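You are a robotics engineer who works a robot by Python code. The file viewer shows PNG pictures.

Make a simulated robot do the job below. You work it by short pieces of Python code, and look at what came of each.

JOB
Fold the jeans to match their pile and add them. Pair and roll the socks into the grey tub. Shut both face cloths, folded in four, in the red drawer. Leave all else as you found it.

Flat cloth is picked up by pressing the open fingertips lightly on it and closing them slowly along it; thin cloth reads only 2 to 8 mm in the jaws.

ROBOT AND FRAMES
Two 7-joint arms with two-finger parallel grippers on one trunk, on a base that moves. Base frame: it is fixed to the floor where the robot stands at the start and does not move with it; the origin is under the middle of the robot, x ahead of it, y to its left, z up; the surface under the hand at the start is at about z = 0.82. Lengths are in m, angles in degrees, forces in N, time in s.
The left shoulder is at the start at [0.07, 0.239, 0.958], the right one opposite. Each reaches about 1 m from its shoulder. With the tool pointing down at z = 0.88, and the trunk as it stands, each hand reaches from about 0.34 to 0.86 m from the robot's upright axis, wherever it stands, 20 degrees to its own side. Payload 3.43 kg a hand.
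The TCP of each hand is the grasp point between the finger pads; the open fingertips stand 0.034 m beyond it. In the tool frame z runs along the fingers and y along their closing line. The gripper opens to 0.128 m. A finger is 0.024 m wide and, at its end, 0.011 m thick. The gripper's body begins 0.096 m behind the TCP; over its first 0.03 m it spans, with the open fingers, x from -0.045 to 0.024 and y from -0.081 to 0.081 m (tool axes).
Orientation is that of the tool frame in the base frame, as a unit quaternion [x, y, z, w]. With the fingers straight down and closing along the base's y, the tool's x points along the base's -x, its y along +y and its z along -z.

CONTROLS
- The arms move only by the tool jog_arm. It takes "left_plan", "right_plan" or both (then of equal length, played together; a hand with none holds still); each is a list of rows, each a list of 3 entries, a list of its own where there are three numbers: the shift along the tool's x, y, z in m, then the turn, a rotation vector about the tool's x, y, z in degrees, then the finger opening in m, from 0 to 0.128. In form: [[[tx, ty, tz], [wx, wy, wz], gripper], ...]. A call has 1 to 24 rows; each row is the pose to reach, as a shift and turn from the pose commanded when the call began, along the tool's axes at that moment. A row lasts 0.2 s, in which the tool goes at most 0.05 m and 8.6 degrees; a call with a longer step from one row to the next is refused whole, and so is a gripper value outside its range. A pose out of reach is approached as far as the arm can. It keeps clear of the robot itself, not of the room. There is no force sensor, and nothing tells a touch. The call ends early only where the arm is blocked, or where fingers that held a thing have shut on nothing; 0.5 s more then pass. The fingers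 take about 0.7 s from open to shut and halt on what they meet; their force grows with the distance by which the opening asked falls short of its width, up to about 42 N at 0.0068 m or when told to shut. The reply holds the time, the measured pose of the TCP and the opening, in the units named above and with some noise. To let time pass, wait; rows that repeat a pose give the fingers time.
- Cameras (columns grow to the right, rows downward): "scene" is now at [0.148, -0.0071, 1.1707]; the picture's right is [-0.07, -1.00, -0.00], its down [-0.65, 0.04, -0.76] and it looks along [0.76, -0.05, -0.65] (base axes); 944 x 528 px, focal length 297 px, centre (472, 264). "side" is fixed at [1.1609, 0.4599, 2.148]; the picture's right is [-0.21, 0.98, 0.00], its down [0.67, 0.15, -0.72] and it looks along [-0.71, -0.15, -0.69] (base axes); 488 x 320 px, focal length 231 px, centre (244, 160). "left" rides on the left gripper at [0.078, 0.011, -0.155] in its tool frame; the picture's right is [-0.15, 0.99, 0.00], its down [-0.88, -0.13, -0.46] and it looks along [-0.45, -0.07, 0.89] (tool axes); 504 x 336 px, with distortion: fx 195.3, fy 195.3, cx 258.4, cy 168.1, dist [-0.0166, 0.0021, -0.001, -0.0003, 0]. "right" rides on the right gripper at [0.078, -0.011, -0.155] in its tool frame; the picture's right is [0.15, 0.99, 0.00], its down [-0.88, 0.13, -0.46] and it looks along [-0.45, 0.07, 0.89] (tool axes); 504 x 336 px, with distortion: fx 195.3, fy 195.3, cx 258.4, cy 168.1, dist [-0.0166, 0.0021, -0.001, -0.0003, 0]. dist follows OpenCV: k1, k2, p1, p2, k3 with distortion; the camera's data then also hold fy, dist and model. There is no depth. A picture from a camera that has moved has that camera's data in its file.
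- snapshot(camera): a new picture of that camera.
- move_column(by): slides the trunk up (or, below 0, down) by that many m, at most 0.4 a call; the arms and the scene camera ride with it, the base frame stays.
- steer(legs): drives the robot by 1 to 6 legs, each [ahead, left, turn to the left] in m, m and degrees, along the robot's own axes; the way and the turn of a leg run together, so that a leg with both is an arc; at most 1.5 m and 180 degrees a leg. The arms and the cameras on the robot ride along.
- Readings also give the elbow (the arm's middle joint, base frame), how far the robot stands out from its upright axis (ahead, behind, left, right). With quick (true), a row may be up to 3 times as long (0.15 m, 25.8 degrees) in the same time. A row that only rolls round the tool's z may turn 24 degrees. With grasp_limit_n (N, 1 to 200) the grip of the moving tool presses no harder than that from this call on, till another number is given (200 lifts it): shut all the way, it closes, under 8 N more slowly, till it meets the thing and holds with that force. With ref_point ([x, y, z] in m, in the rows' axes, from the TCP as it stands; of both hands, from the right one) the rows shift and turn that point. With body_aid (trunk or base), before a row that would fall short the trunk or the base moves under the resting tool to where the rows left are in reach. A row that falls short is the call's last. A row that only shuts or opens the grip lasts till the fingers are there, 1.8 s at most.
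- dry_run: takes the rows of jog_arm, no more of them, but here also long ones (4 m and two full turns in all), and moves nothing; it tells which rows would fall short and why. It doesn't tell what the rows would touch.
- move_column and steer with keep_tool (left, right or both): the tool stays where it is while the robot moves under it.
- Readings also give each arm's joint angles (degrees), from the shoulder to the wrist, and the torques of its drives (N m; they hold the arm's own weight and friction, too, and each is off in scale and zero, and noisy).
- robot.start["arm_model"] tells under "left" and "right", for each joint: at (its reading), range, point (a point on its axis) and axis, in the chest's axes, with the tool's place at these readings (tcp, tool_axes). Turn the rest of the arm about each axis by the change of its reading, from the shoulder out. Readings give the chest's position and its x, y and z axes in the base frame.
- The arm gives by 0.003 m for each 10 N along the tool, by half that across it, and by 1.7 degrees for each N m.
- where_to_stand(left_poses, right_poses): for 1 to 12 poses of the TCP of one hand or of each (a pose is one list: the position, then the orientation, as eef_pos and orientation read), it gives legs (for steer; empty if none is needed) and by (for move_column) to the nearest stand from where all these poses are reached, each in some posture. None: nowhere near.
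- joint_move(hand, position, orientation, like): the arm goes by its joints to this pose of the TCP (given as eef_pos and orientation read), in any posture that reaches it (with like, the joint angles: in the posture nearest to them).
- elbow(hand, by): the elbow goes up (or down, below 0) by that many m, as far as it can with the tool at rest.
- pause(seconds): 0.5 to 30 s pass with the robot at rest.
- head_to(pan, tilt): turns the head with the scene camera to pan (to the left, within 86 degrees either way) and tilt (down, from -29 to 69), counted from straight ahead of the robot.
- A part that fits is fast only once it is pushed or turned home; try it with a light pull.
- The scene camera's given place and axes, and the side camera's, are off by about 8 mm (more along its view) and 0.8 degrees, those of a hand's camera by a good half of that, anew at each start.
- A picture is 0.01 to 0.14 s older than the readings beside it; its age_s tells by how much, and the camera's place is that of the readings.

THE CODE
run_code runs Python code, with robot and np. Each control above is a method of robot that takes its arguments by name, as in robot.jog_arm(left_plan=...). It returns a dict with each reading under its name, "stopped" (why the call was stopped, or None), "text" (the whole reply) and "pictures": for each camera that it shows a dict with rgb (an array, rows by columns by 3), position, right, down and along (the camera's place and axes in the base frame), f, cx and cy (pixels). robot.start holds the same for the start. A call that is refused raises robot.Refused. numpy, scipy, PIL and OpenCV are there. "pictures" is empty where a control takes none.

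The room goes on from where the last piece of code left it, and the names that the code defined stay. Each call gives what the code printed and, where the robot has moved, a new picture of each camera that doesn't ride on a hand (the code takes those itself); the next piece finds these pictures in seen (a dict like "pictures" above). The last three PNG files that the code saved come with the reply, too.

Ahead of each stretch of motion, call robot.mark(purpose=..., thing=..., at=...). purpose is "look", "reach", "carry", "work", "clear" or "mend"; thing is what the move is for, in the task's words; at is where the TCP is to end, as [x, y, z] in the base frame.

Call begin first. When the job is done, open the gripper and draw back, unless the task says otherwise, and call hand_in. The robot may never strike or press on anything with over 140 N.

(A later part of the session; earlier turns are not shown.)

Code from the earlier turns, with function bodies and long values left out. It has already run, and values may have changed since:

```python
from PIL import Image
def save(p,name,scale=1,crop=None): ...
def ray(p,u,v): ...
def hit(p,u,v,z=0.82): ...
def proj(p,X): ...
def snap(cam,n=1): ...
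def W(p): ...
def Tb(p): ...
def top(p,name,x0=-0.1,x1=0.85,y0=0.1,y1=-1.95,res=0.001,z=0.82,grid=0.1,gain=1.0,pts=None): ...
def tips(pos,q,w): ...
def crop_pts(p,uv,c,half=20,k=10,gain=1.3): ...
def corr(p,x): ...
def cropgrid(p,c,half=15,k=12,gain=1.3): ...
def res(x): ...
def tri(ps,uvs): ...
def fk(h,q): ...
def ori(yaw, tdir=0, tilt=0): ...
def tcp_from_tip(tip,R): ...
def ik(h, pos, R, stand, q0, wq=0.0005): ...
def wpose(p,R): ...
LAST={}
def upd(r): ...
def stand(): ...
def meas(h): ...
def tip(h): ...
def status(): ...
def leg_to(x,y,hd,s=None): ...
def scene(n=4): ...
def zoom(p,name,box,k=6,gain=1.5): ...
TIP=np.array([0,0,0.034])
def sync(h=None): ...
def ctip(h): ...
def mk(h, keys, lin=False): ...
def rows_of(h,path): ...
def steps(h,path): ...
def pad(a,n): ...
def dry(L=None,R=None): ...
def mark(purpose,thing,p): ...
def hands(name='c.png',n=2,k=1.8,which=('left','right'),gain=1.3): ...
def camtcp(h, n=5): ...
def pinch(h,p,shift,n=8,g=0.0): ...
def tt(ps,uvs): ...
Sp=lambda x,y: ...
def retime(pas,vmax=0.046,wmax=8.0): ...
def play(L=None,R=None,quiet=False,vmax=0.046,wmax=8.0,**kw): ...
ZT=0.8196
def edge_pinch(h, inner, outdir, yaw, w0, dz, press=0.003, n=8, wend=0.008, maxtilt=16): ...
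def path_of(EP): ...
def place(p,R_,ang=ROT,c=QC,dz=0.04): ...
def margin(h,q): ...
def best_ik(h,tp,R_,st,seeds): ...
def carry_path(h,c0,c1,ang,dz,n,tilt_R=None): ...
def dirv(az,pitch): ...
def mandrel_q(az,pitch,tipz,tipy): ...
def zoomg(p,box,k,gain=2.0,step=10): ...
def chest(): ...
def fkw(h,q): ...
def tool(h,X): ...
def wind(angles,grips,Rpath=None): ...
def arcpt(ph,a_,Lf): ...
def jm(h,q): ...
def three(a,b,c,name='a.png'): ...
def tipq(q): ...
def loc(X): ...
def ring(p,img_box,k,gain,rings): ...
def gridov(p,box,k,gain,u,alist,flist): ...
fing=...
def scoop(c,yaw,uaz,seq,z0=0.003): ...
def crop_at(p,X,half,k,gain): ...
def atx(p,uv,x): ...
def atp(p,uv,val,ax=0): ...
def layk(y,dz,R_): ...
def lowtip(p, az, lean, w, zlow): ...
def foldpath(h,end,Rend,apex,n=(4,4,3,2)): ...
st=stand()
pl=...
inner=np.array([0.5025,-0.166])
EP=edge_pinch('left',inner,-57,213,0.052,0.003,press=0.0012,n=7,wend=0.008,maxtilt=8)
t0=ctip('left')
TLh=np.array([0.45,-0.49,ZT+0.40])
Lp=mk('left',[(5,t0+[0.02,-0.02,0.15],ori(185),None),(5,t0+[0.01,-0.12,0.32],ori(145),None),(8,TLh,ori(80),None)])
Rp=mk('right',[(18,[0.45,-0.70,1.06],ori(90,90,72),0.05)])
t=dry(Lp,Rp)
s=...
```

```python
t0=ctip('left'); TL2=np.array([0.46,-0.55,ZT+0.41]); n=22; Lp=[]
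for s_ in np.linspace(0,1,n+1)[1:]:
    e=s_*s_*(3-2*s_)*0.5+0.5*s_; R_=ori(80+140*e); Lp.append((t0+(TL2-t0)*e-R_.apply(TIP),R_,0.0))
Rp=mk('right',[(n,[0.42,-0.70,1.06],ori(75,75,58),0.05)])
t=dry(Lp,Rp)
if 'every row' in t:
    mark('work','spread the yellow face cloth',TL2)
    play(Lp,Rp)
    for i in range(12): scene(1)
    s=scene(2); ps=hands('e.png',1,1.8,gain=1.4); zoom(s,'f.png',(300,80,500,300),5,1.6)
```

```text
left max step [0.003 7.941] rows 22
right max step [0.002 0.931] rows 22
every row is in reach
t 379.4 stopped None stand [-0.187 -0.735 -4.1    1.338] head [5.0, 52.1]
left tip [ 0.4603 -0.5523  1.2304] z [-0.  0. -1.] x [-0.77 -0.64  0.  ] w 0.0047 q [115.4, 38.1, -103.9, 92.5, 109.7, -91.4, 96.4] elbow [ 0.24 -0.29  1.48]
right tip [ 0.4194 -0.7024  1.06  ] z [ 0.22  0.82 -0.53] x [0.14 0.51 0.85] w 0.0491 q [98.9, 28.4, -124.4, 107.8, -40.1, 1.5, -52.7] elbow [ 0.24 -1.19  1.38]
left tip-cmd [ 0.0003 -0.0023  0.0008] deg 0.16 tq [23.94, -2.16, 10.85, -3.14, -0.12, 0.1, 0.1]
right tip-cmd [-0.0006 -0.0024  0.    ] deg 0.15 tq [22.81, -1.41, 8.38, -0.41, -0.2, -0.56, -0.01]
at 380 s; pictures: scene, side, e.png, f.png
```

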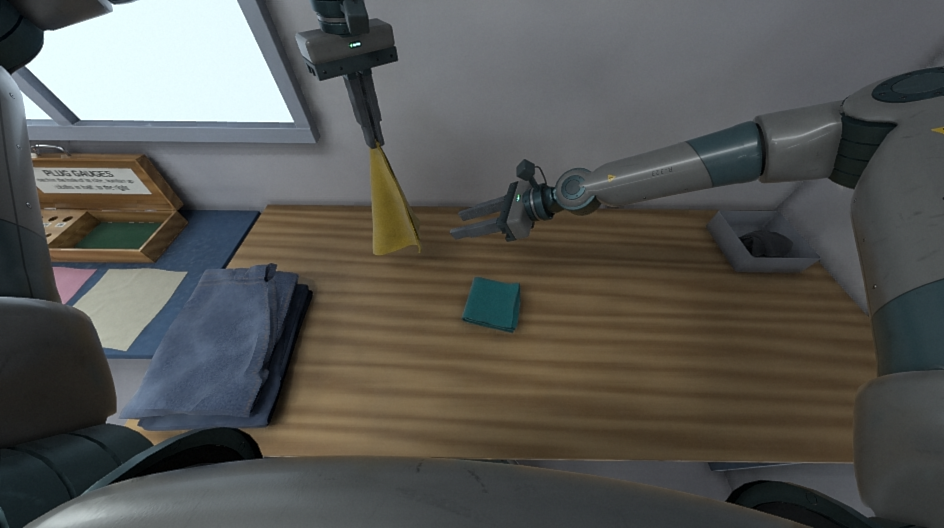

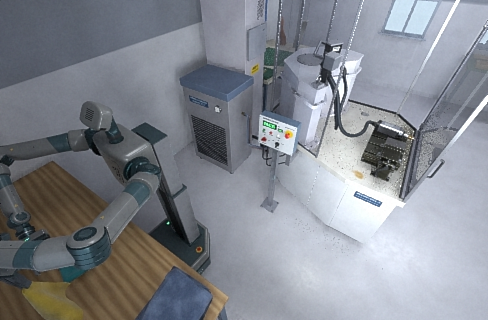

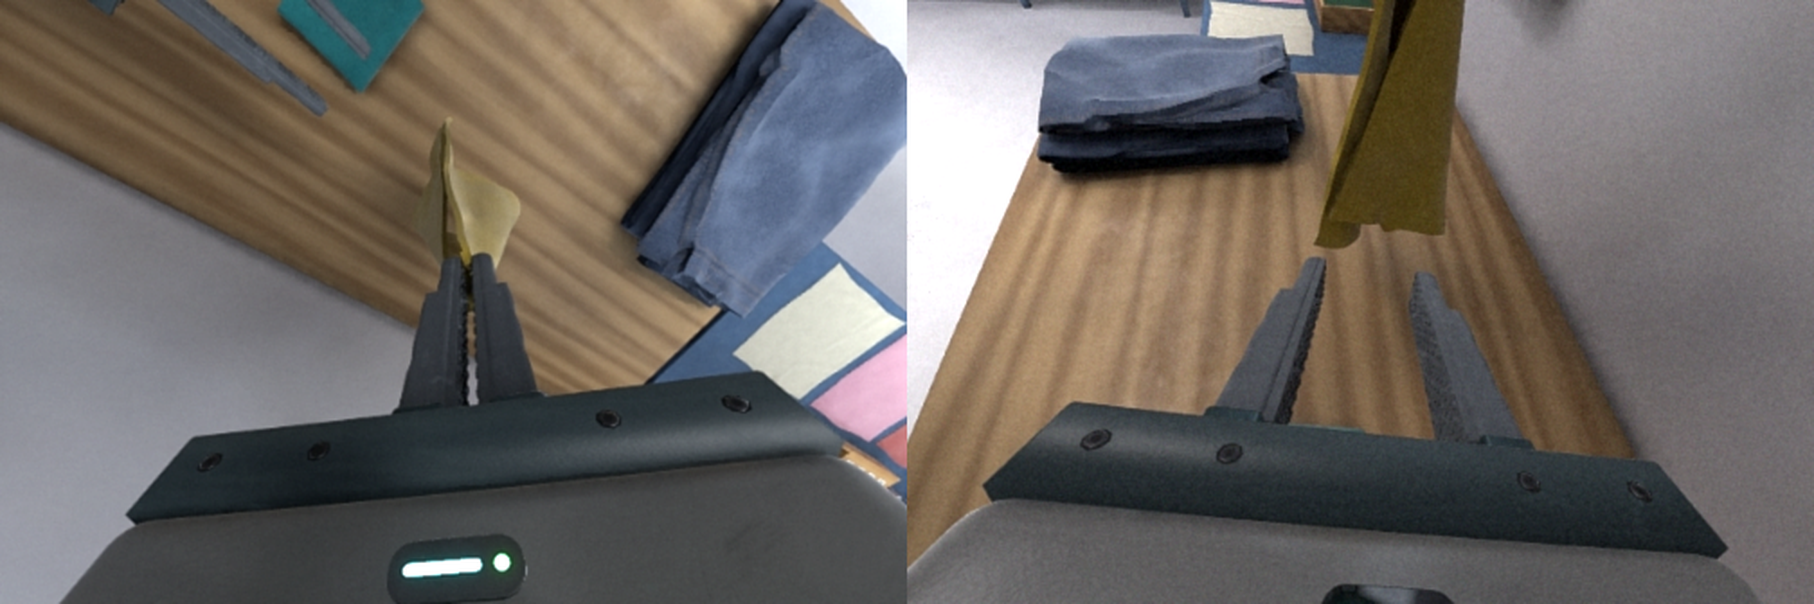

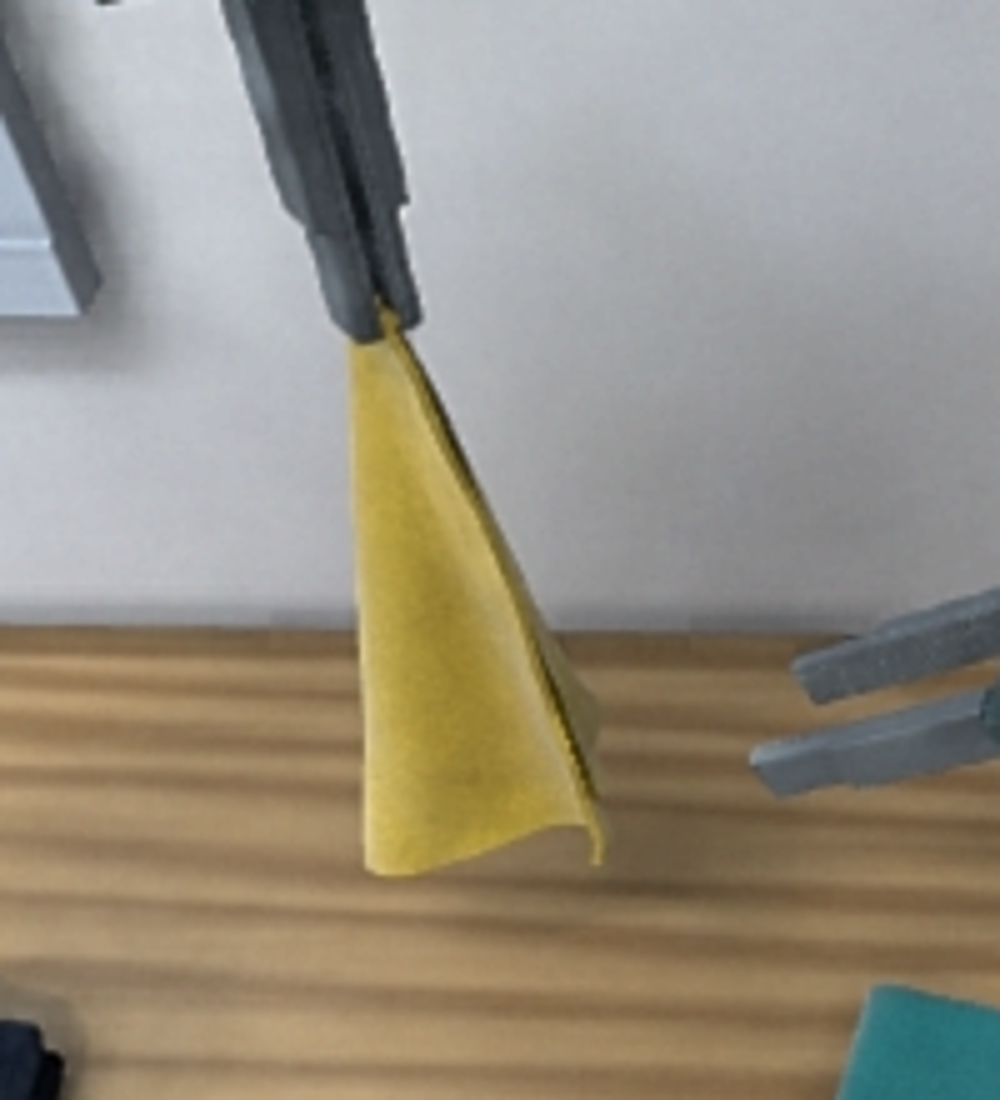

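```python
pr=snap('right',4); pl=snap('left',4); s=scene(4)
a=zoom(pr,None,(205,0,325,150),7,2.2); b=zoom(pl,None,(215,50,305,150),10.5,1.5)
Image.fromarray(np.hstack([a[:1048],b[:1048]])).save('e.png'); zoom(s,'f.png',(365,190,435,265),12,1.5)
```

```text
at 380 s; pictures: e.png, f.png
```

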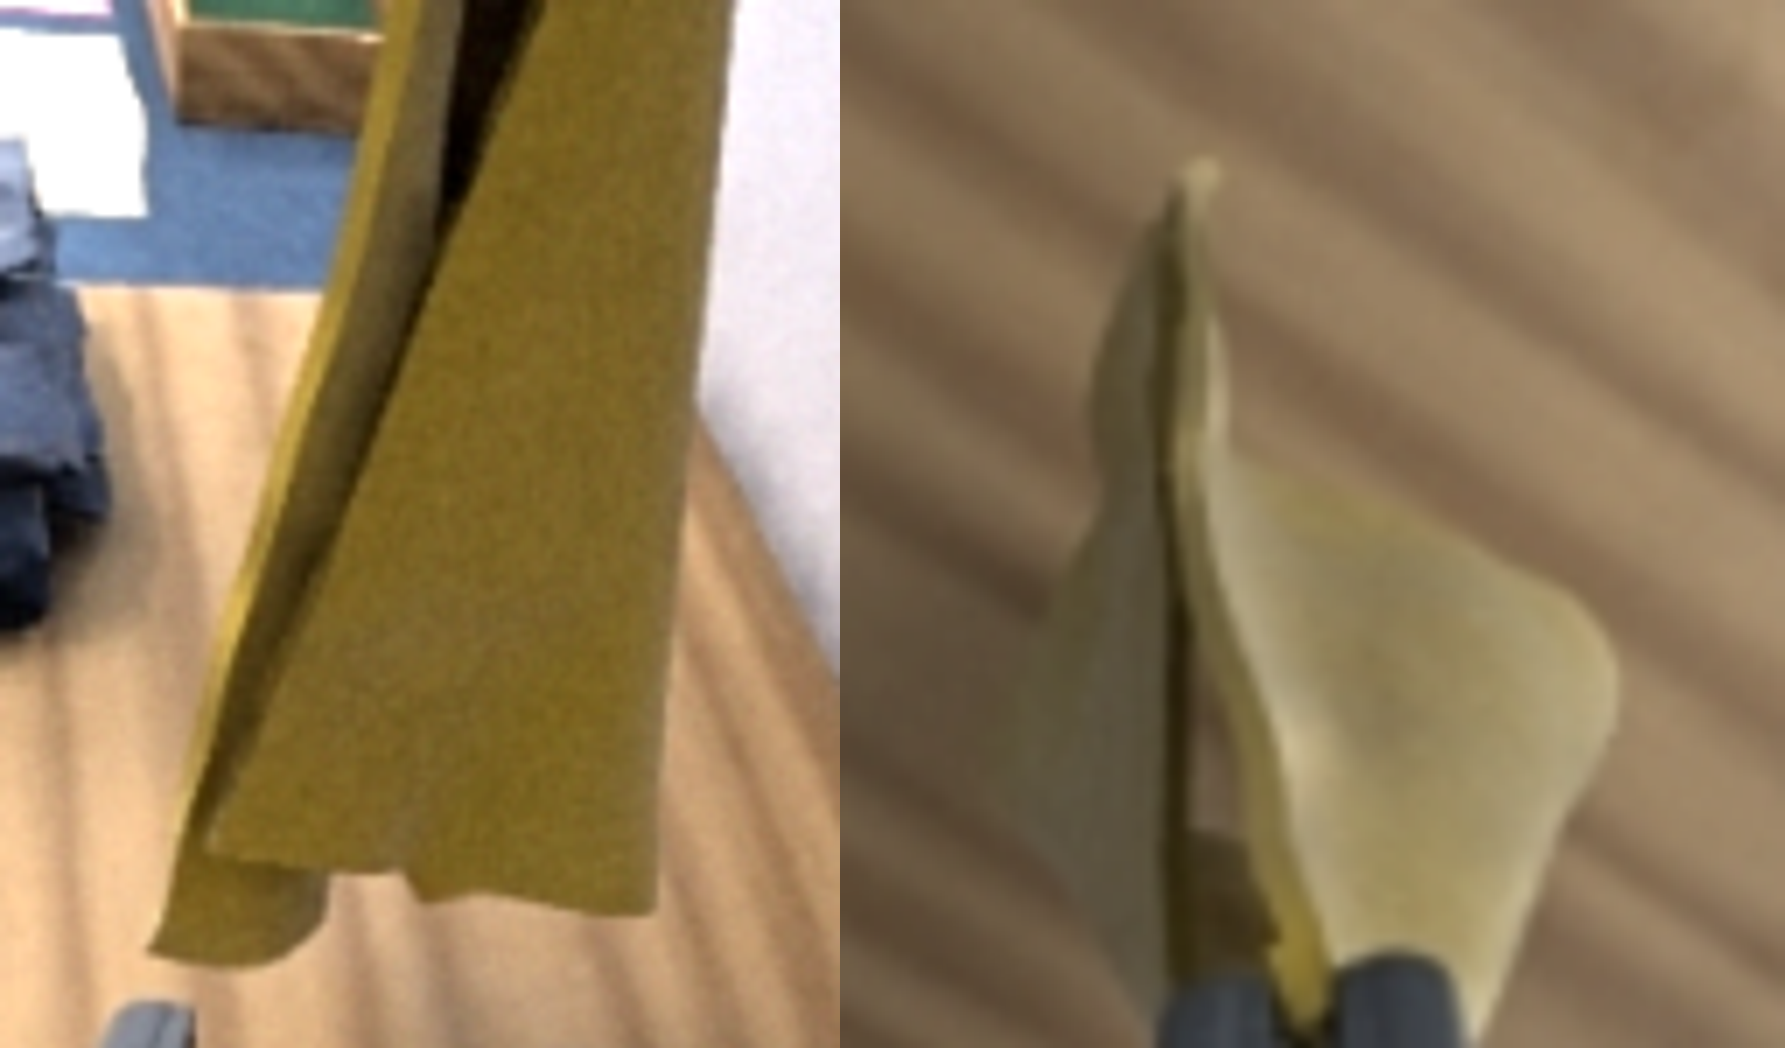

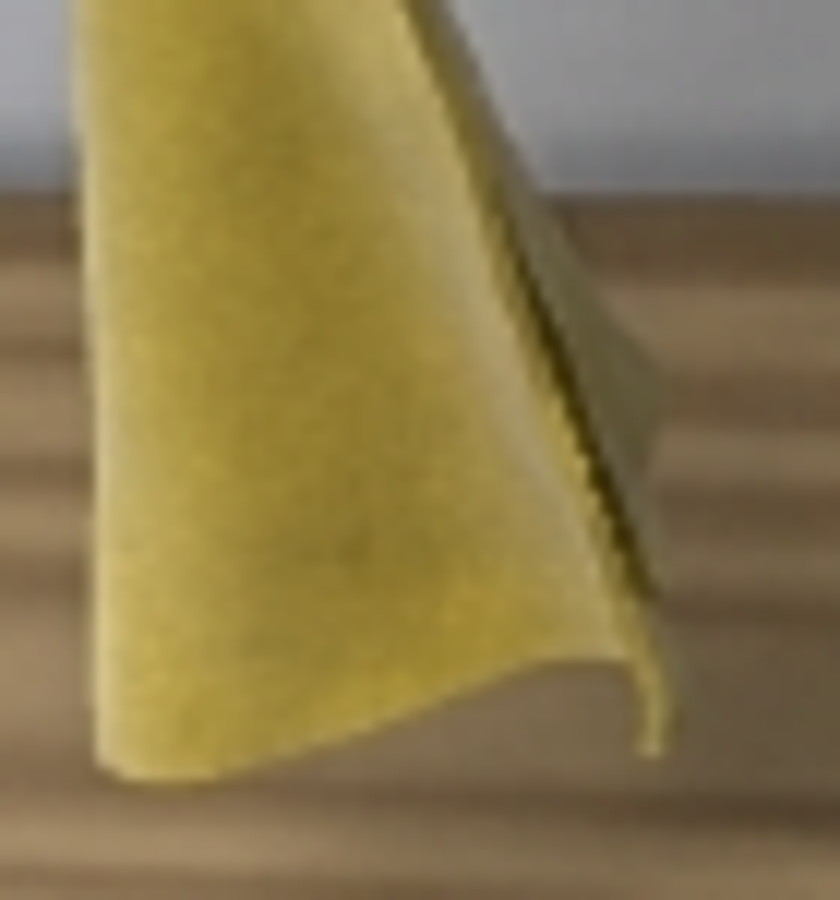

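```python
Dy=tt([s,pr],[(418.7,252.6),(225.9,134.9)]); By=tt([s,pr],[(419.3,239.1),(234.1,120.9)])
print(tt([s,pr],[(365+630/12-.5,190+662/12-.5),(205+250/7-.5,965/7-.5)]), tt([s,pr],[(365+540/12-.5,190+662/12-.5),(205+325/7-.5,900/7-.5)]))
print(tt([s,pr],[(365+672/12-.5,190+400/12-.5),(205+655/7-.5,912/7-.5)]))
print(tt([pl,pr],[(215+(1205-840)/10.5-.5,50+160/10.5-.5),(225.9,134.9)]))
st=stand()
for h,tp,R_,q7 in[('left',[0.46,-0.55,ZT+0.41],ori(262),140),('left',[0.40,-0.45,ZT+0.33],ori(266,-94,35),140),('left',[0.24,-0.44,ZT+0.25],ori(266,-94,30),140),('left',[0.40,-0.44,ZT+0.1],ori(266,-94,25),140),('left',[0.27,-0.44,ZT+0.015],ori(266,-94,25),140),('right',[0.44,-0.60,0.98],ori(80,80,80),-80),('right',[0.27,-0.68,ZT+0.015],ori(86,-4,20),20),('right',[0.24,-0.68,ZT+0.25],ori(86),20)]:
    q0=np.array(LAST[h+'_joint angles']); q0[6]=q7
    if h=='right': q0=np.array([70,25,-90,90,-40 if tp[2]>0.9 and tp[0]>0.4 else -100,50,q7])
    q,e,ea,el=ik(h,np.array(tp)-R_.apply(TIP),R_,st,q0); print('   ',h,q.round(0),round(e,4),round(ea,1),el.round(2))
```

```text
[ 0.3948 -0.6111  0.9865] [0.0041, 0.0041]
[ 0.4066 -0.6155  1.0211] [0.0042, 0.0042]
[ 0.4206 -0.6065  0.9798] [0.0095, 0.0095]
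[ 0.4427 -0.5779  0.9607] [0.0038, 0.0038]
[ 0.4206 -0.6065  0.9798] [ 0.4427 -0.5779  0.9607]
[ 0.5261 -0.5944  0.9623] [0.0006, 0.0006]
[ 0.5261 -0.5944  0.9623]
[ 0.3943 -0.6115  0.9812] [0.0013, 0.0013]
[ 0.3943 -0.6115  0.9812]
    left [ 114.   37. -104.   90.  109.  -91.  137.] 0.0 0.0 [ 0.24 -0.29  1.48]
    left [ 101.   67. -100.   98.  126.  -73.  115.] 0.0 0.0 [ 0.11 -0.13  1.37]
    left [ 104.   84. -112.  127.  111.  -64.  126.] 0.0 0.0 [-0.   -0.08  1.34]
    left [  83.   61. -108.   95.  110.  -54.  113.] 0.0 0.0 [ 0.15 -0.16  1.3 ]
    left [  77.   69. -119.  111.   94.  -38.  122.] 0.0 0.0 [ 0.1  -0.13  1.28]
    right [ 52.  20. -79.  81. -40.  24. -88.] 0.0 0.0 [ 0.18 -1.12  1.09]
    right [  69.    2. -111.  108. -135.   86.   26.] 0.0 0.0 [ 0.26 -0.99  1.18]
    right [ 96.   5. -96. 113. -87.  83.  18.] 0.0 0.0 [ 0.29 -1.01  1.38]
at 380 s; pictures: none, as the robot has not moved
```

```python
t0=ctip('left'); TL3=t0+[0,0.02,0]; n=11; Lp=[]
for s_ in np.linspace(0,1,n+1)[1:]:
    e=s_*s_*(3-2*s_); R_=ori(220+42*e); Lp.append((t0+(TL3-t0)*e-R_.apply(TIP),R_,0.0))
Rp=mk('right',[(n,[0.436,-0.685,0.995],ori(80,80,84),0.036)])
t=dry(Lp,Rp)
if 'every row' in t:
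    mark('reach','yellow face cloth',[0.455,-0.60,0.99])
    play(Lp,Rp)
    for i in range(10): scene(1)
    pr=snap('right',3); pl=snap('left',3); s=scene(3)
    a=zoom(pr,None,(190,30,340,200),6,2.2); b=zoom(pl,None,(205,30,315,150),8.5,1.5)
    Image.fromarray(np.hstack([a[:1018],b[:1018]])).save('e.png'); zoom(s,'f.png',(350,180,470,270),9,1.5)
```

```text
left max step [0.003 5.711] rows 11
right max step [0.008 2.406] rows 11
every row is in reach
t 383.0 stopped None stand [-0.187 -0.735 -4.1    1.336] head [5.0, 52.1]
left tip [ 0.46   -0.5324  1.2298] z [-0.  0. -1.] x [-0.14 -0.99 -0.  ] w 0.0047 q [118.5, 39.5, -108.6, 92.8, 111.4, -89.4, 135.6] elbow [ 0.23 -0.28  1.5 ]
right tip [ 0.4352 -0.6872  0.9953] z [ 0.17  0.98 -0.1 ] x [0.01 0.1  0.99] w 0.0351 q [47.4, 29.2, -70.9, 86.5, -37.3, 31.1, -92.6] elbow [ 0.15 -1.18  1.08]
left tip-cmd [-0.     -0.0024  0.0002] deg 0.18 tq [22.86, -4.23, 10.51, -4.17, -0.05, -0.08, 0.07]
right tip-cmd [-0.0008 -0.0022  0.0003] deg 0.21 tq [19.65, 2.97, 7.88, 4.72, 0.37, 0.11, -0.04]
at 384 s; pictures: scene, side, e.png, f.png
```

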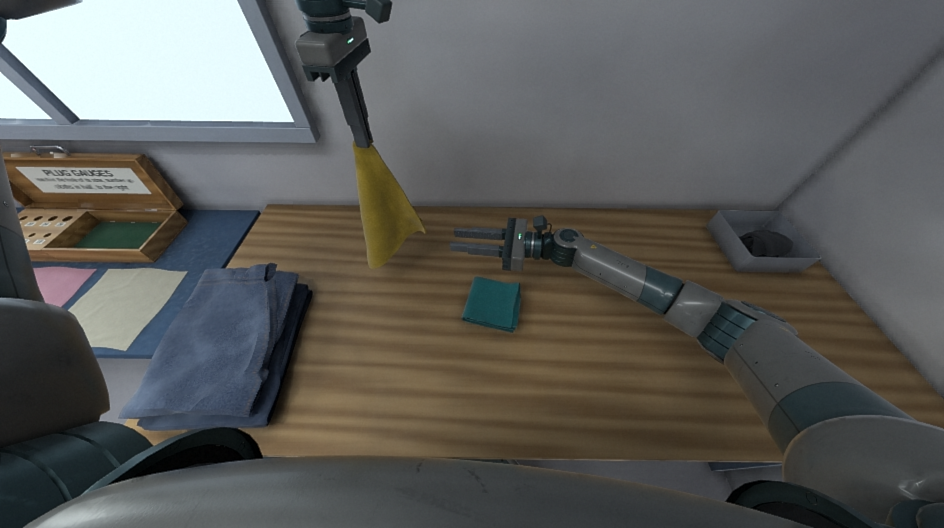

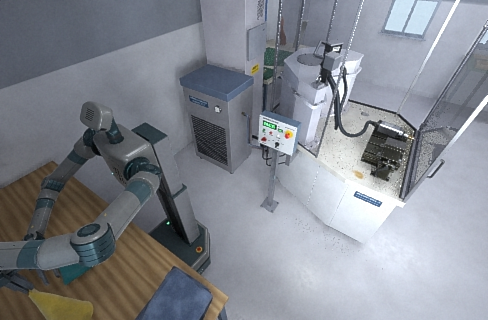

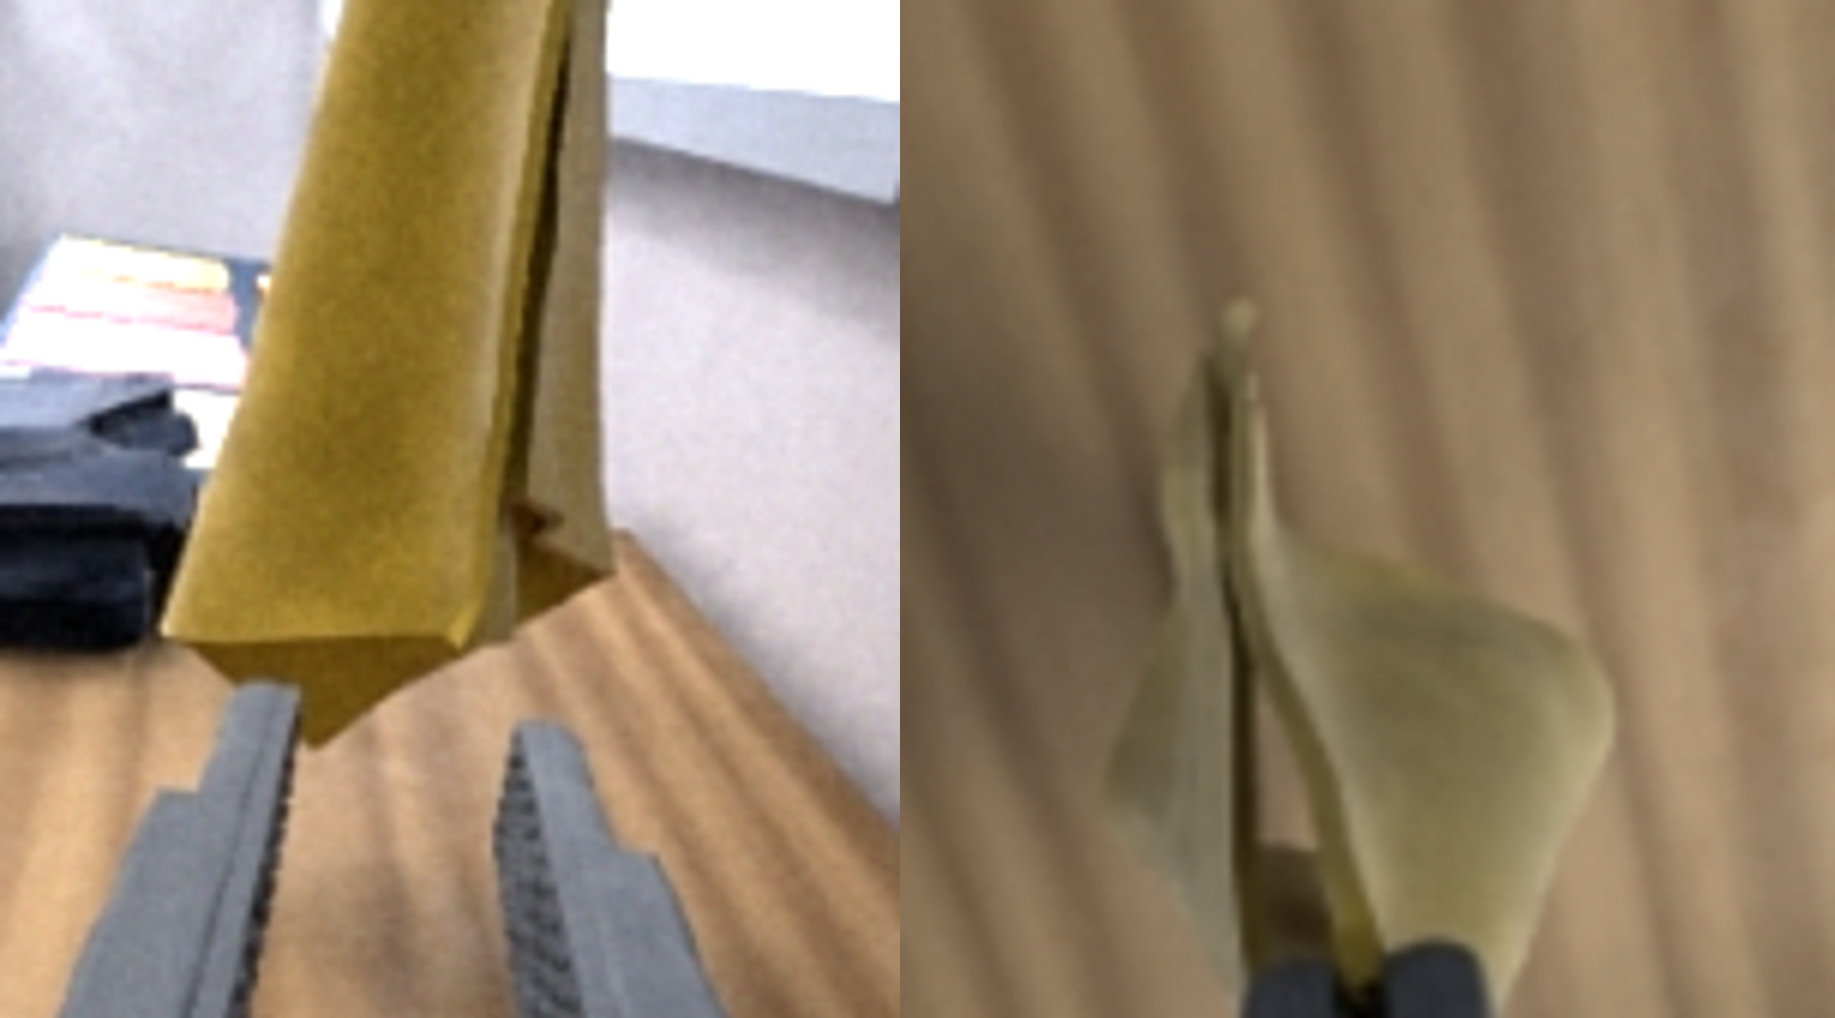

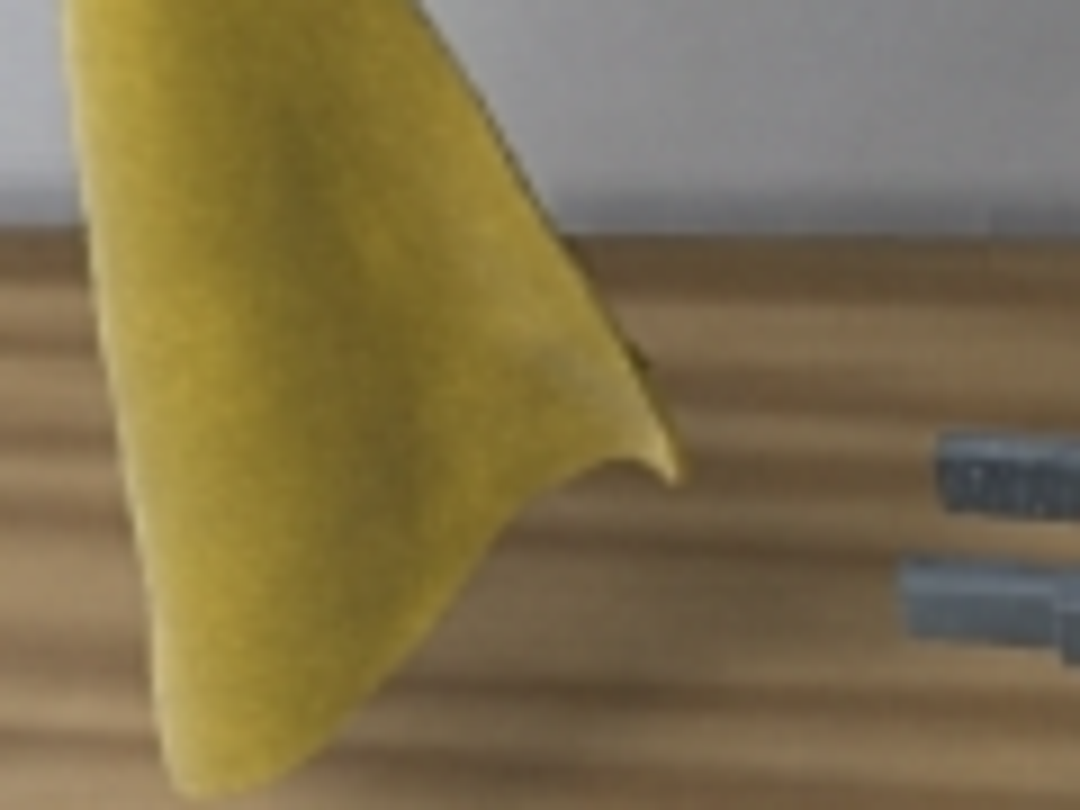

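```python
Dy=tt([pl,pr],[(244.3,64.8),(265.7,137.0)]); tt([s,pr],[(424.5,233.4),(265.7,137.0)]); By=tt([s,pr],[(421.5,220.1),(275.3,113.7)])
tt([s,pr],[(350+615/9-.5,180+458/9-.5),(190+510/6-.5,30+635/6-.5)])
tt([s,pr],[(350+530/9-.5,180+495/9-.5),(190+440/6-.5,30+635/6-.5)])
print(atp(s,(424.5,233.4),Dy[0]))
```

```text
[ 0.4593 -0.6199  0.9816] [0.0019, 0.0019]
[ 0.4608 -0.6154  0.9821] [0.0033, 0.0033]
[ 0.4707 -0.6106  1.0163] [0.0052, 0.0052]
[ 0.4787 -0.5952  0.976 ] [0.0022, 0.0022]
[ 0.4687 -0.571   0.9663] [0.0053, 0.0053]
[ 0.4593 -0.6158  0.9886]
at 384 s; pictures: none, as the robot has not moved
```

```python
RH=ori(75,75,85); d=RH.apply([0,0,1]); GD=np.array([0.469,-0.594,0.991])
Rp=mk('right',[(3,GD-0.04*d+[-0.001,0,0],RH,0.034),(3,GD,None,0.032),(3,None,None,0.0),(1,None,None,0.0)])
t=dry(R=Rp)
if 'every row' in t:
    mark('reach','yellow face cloth',GD)
    play(R=Rp)
    pr=snap('right',2); s=scene(2)
    zoom(pr,'e.png',(190,30,340,200),6,2.2); zoom(s,'f.png',(350,180,470,270),9,1.5)
```

```text
right max step [0.021 1.7  ] rows 10
every row is in reach
t 386.5 stopped None stand [-0.187 -0.735 -4.1    1.336] head [5.0, 52.1]
left tip [ 0.4601 -0.5318  1.2296] z [-0.  0. -1.] x [-0.14 -0.99 -0.  ] w 0.0047 q [118.5, 39.5, -108.6, 92.9, 111.3, -89.4, 135.6] elbow [ 0.23 -0.28  1.5 ]
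right tip [ 0.4679 -0.5961  0.9912] z [ 0.26  0.96 -0.09] x [0.02 0.09 1.  ] w 0.0 q [48.2, 18.3, -72.7, 80.5, -40.6, 21.3, -90.8] elbow [ 0.17 -1.11  1.07]
right tip-cmd [-0.0011 -0.0021  0.0002] deg 0.27 tq [21.88, -0.77, 7.52, 5.28, 0.24, 0.02, 0.07]
at 387 s; pictures: scene, side, e.png, f.png
```

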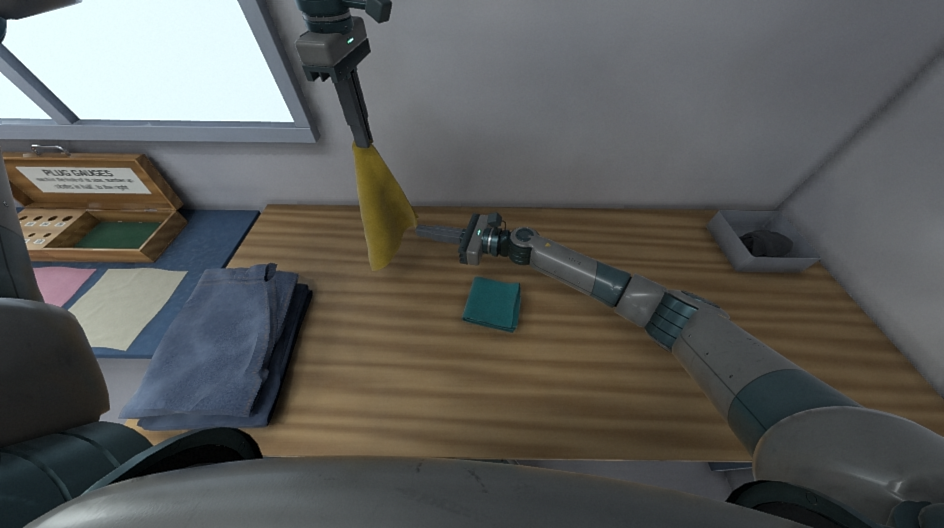

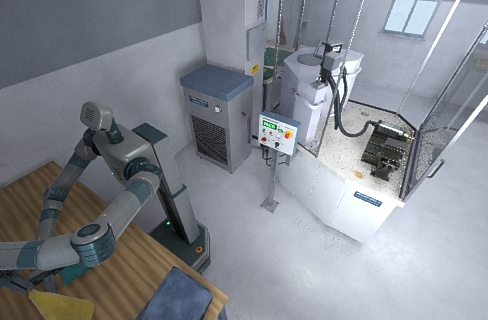

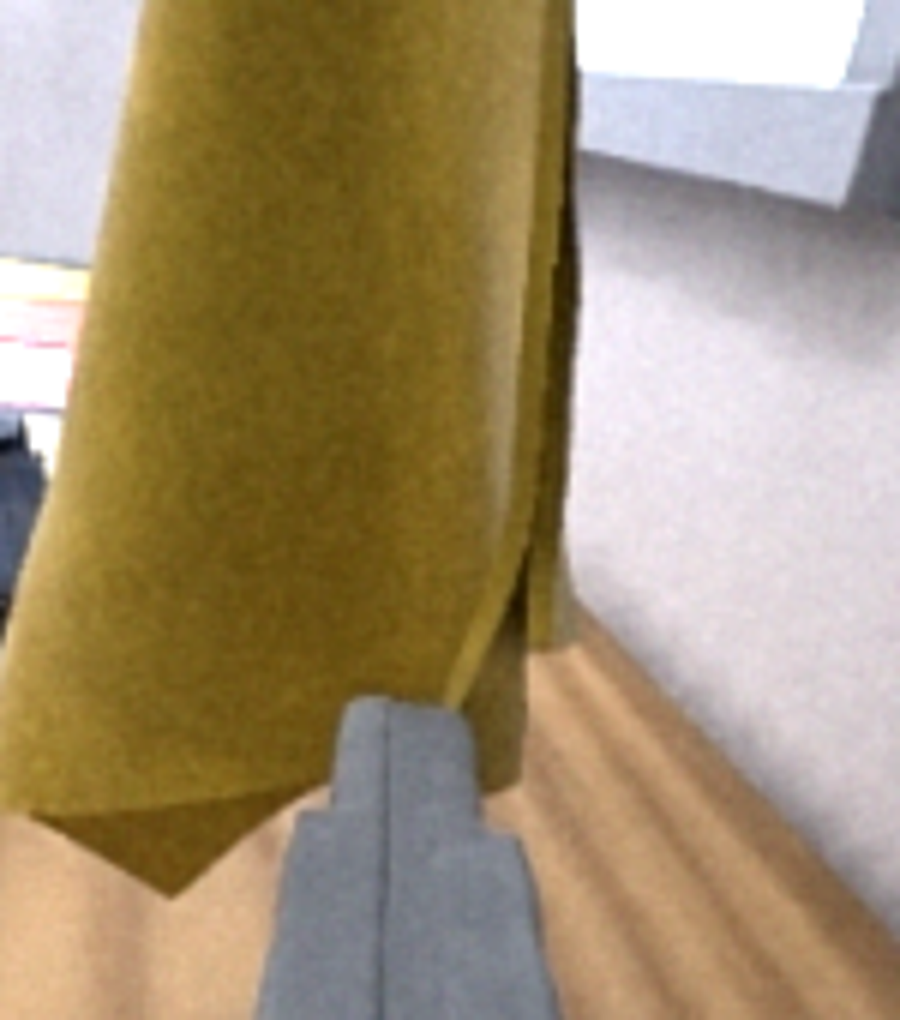

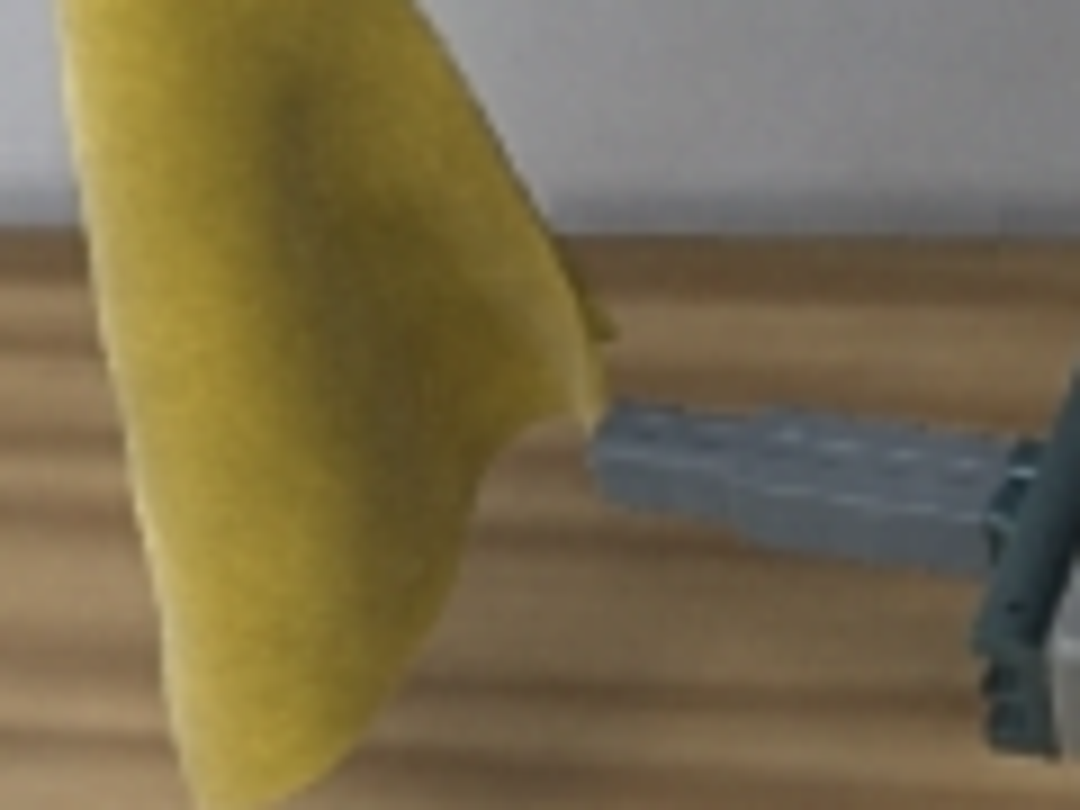

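```python
Rp=mk('right',[(3,GD-0.042*d+[0.004,0,0],None,0.046)])
mark('mend','yellow face cloth',GD)
play(R=Rp)
seqs=[]
for i in range(8):
    p_=snap('right',1); seqs.append(zoom(p_,None,(220,90,310,180),3.5,2.2))
Image.fromarray(np.vstack([np.hstack(seqs[:4]),np.hstack(seqs[4:])])).save('g.png')
pr=snap('right',3); pl=snap('left',3); s=scene(3)
a=zoom(pr,None,(190,30,340,200),6,2.2); b=zoom(pl,None,(205,30,315,150),8.5,1.5)
Image.fromarray(np.hstack([a[:1018],b[:1018]])).save('e.png'); zoom(s,'f.png',(350,180,470,270),9,1.5)
```

```text
t 387.7 stopped None stand [-0.187 -0.735 -4.1    1.336] head [5.0, 52.1]
left tip [ 0.4601 -0.532   1.2296] z [-0.  0. -1.] x [-0.14 -0.99 -0.  ] w 0.0047 q [118.4, 39.5, -108.6, 92.8, 111.3, -89.4, 135.6] elbow [ 0.23 -0.28  1.5 ]
right tip [ 0.461  -0.6367  0.9944] z [ 0.26  0.96 -0.09] x [0.02 0.09 1.  ] w 0.046 q [47.4, 23.2, -71.6, 84.3, -40.3, 22.7, -90.3] elbow [ 0.16 -1.14  1.07]
right tip-cmd [-0.0012 -0.0022 -0.0003] deg 0.25 tq [20.51, 0.2, 8.05, 4.48, 0.26, 0.08, -0.02]
at 391 s; pictures: scene, side, g.png, e.png, f.png
```

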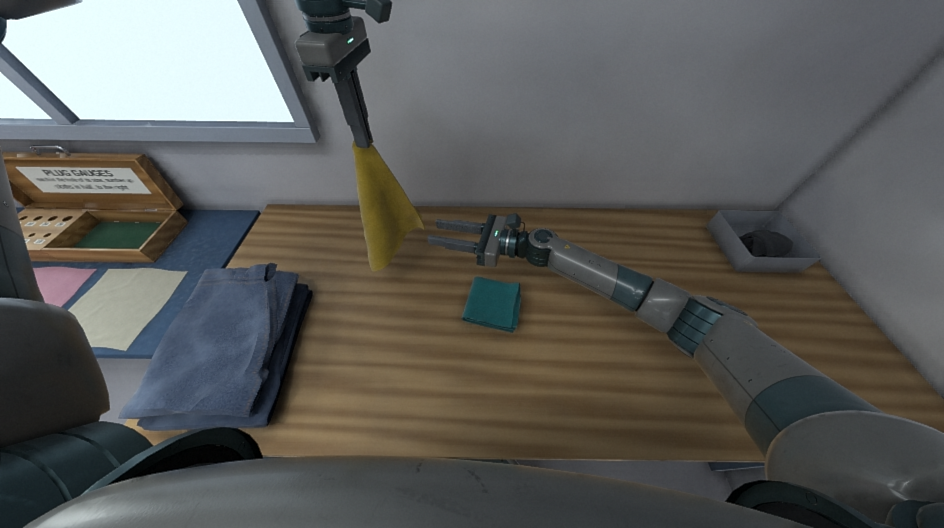

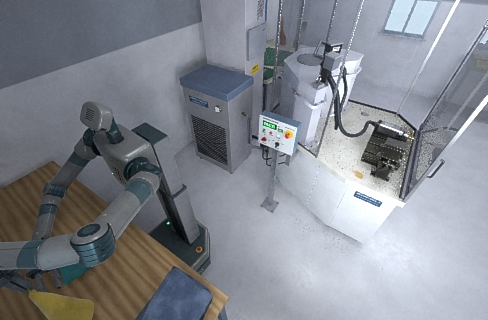

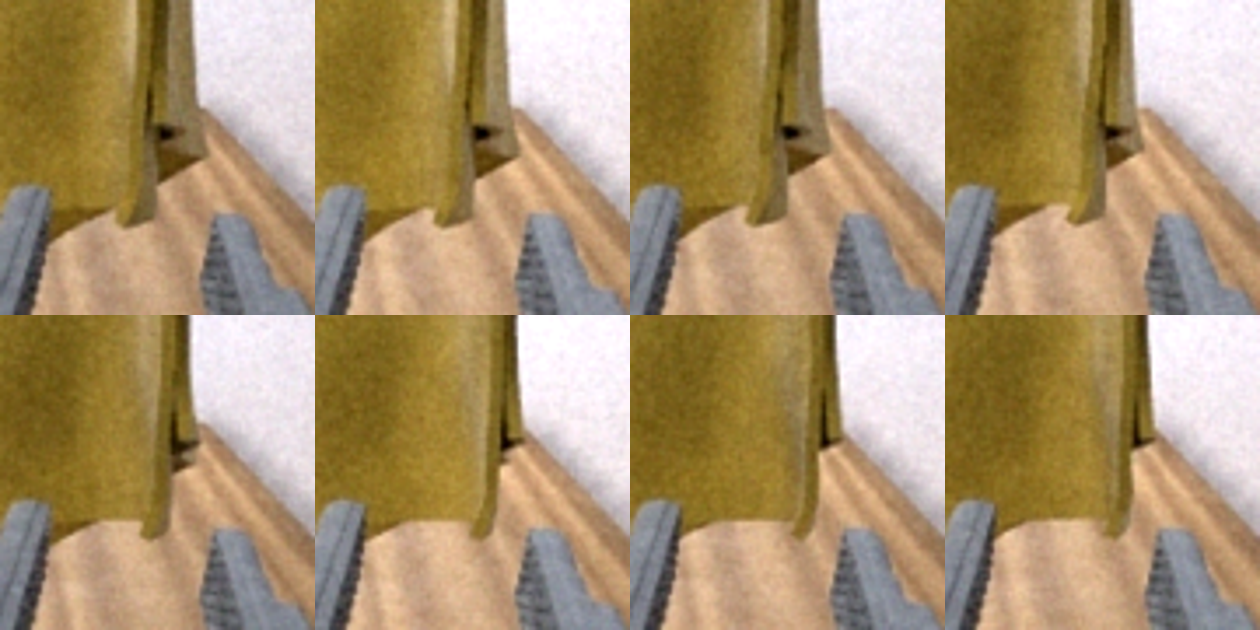

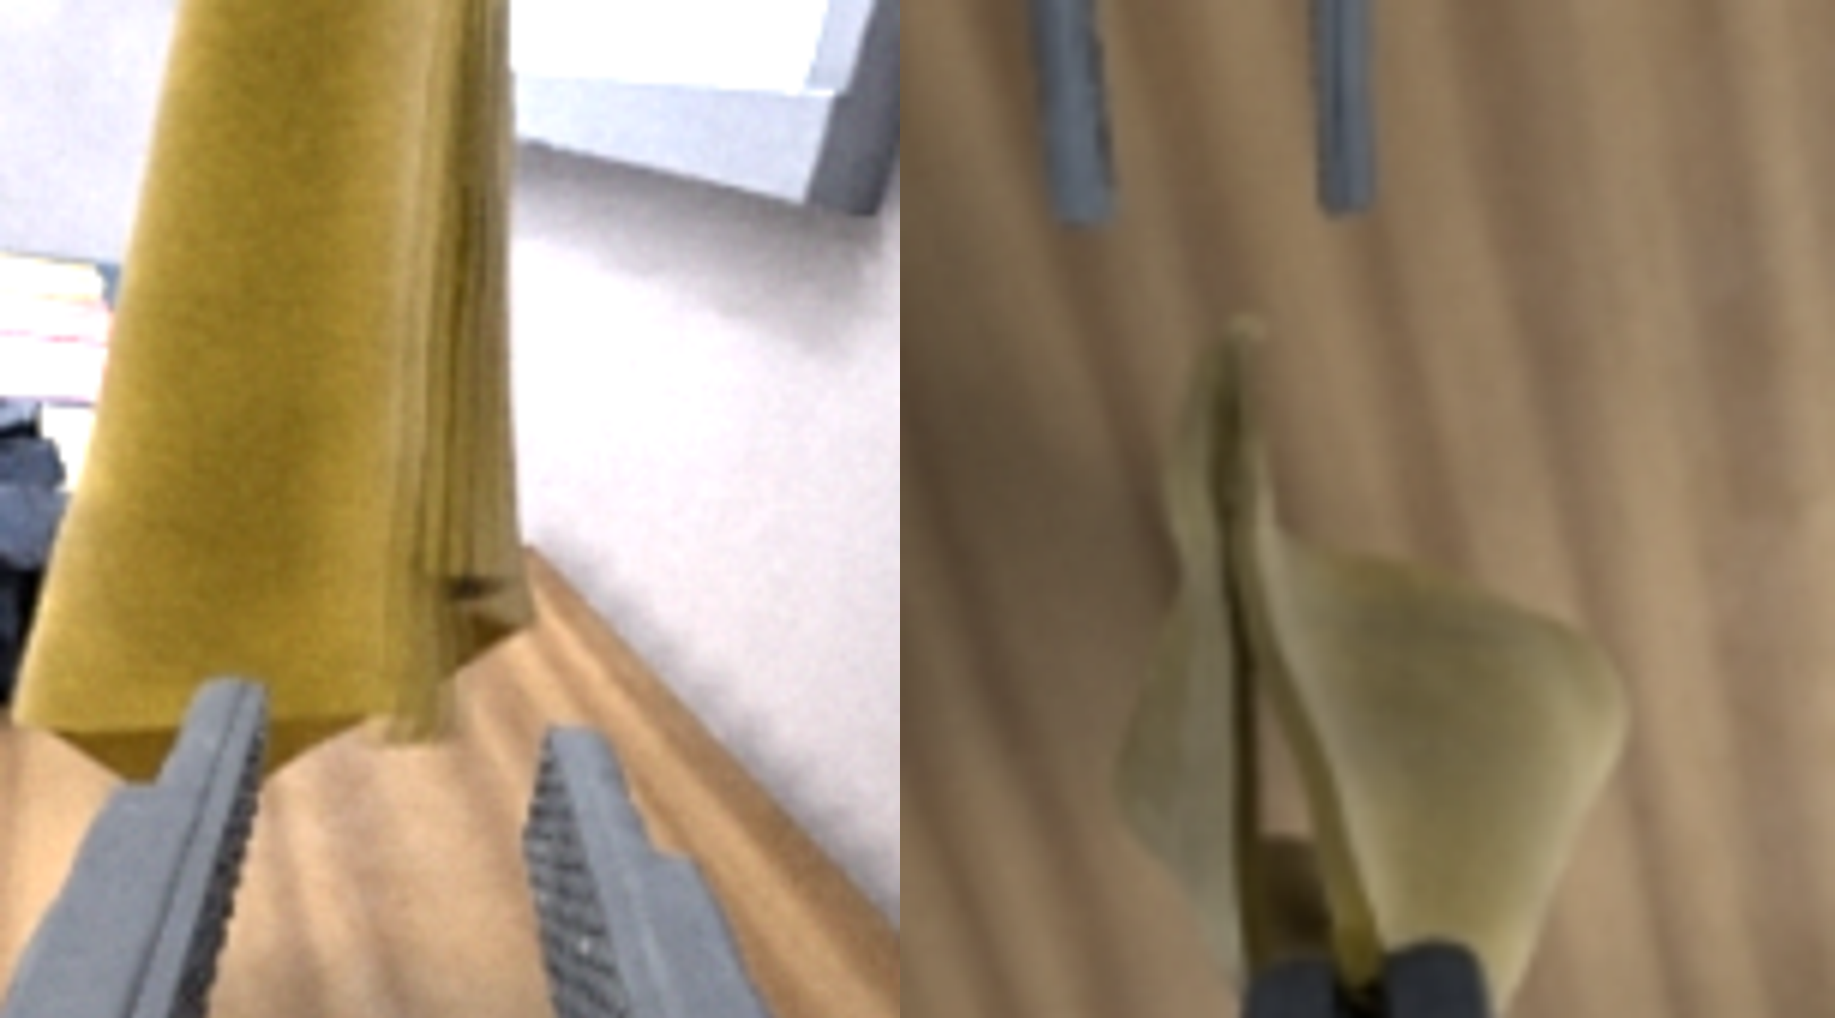

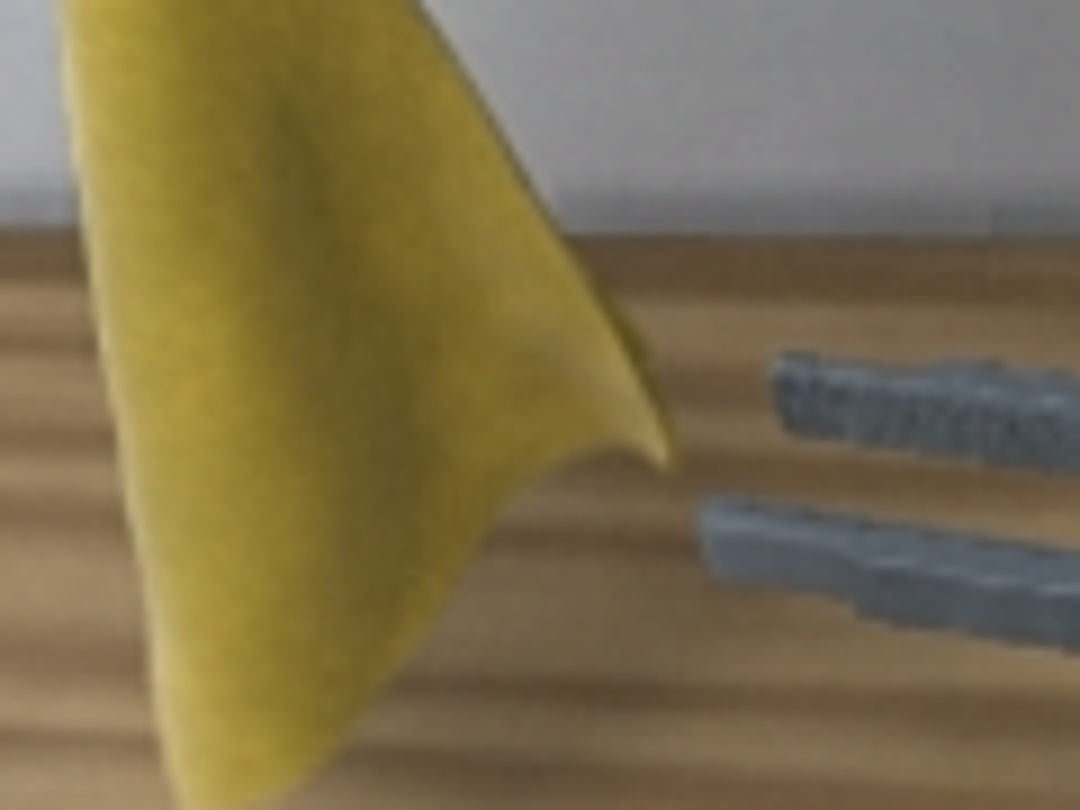

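```python
t0=ctip('right'); uc=np.array([0.966,-0.259,0]); GD=t0+0.049*d+0.002*uc+[0,0,0.001]
Rp=mk('right',[(4,GD,None,0.052)])
play(R=Rp)
pr=snap('right',1); pl=snap('left',1); s=scene(1)
a=zoom(pr,None,(190,30,340,200),6,2.2); b=zoom(pl,None,(205,30,315,150),8.5,1.5)
Image.fromarray(np.hstack([a[:1018],b[:1018]])).save('e.png'); zoom(s,'f.png',(350,180,470,270),9,1.5)
```

```text
t 392.7 stopped None stand [-0.187 -0.735 -4.1    1.336] head [5.0, 52.1]
left tip [ 0.4602 -0.5314  1.2294] z [-0.  0. -1.] x [-0.14 -0.99 -0.  ] w 0.0047 q [118.5, 39.5, -108.6, 92.9, 111.3, -89.4, 135.6] elbow [ 0.23 -0.28  1.5 ]
right tip [ 0.4763 -0.5891  0.9915] z [ 0.26  0.96 -0.09] x [0.02 0.09 1.  ] w 0.0519 q [48.5, 16.8, -72.0, 78.2, -41.3, 22.5, -90.2] elbow [ 0.18 -1.1   1.07]
right tip-cmd [-0.0005 -0.0014  0.0001] deg 0.2 tq [21.8, -1.69, 7.34, 5.45, 0.12, -0.02, 0.05]
at 393 s; pictures: scene, side, e.png, f.png
```

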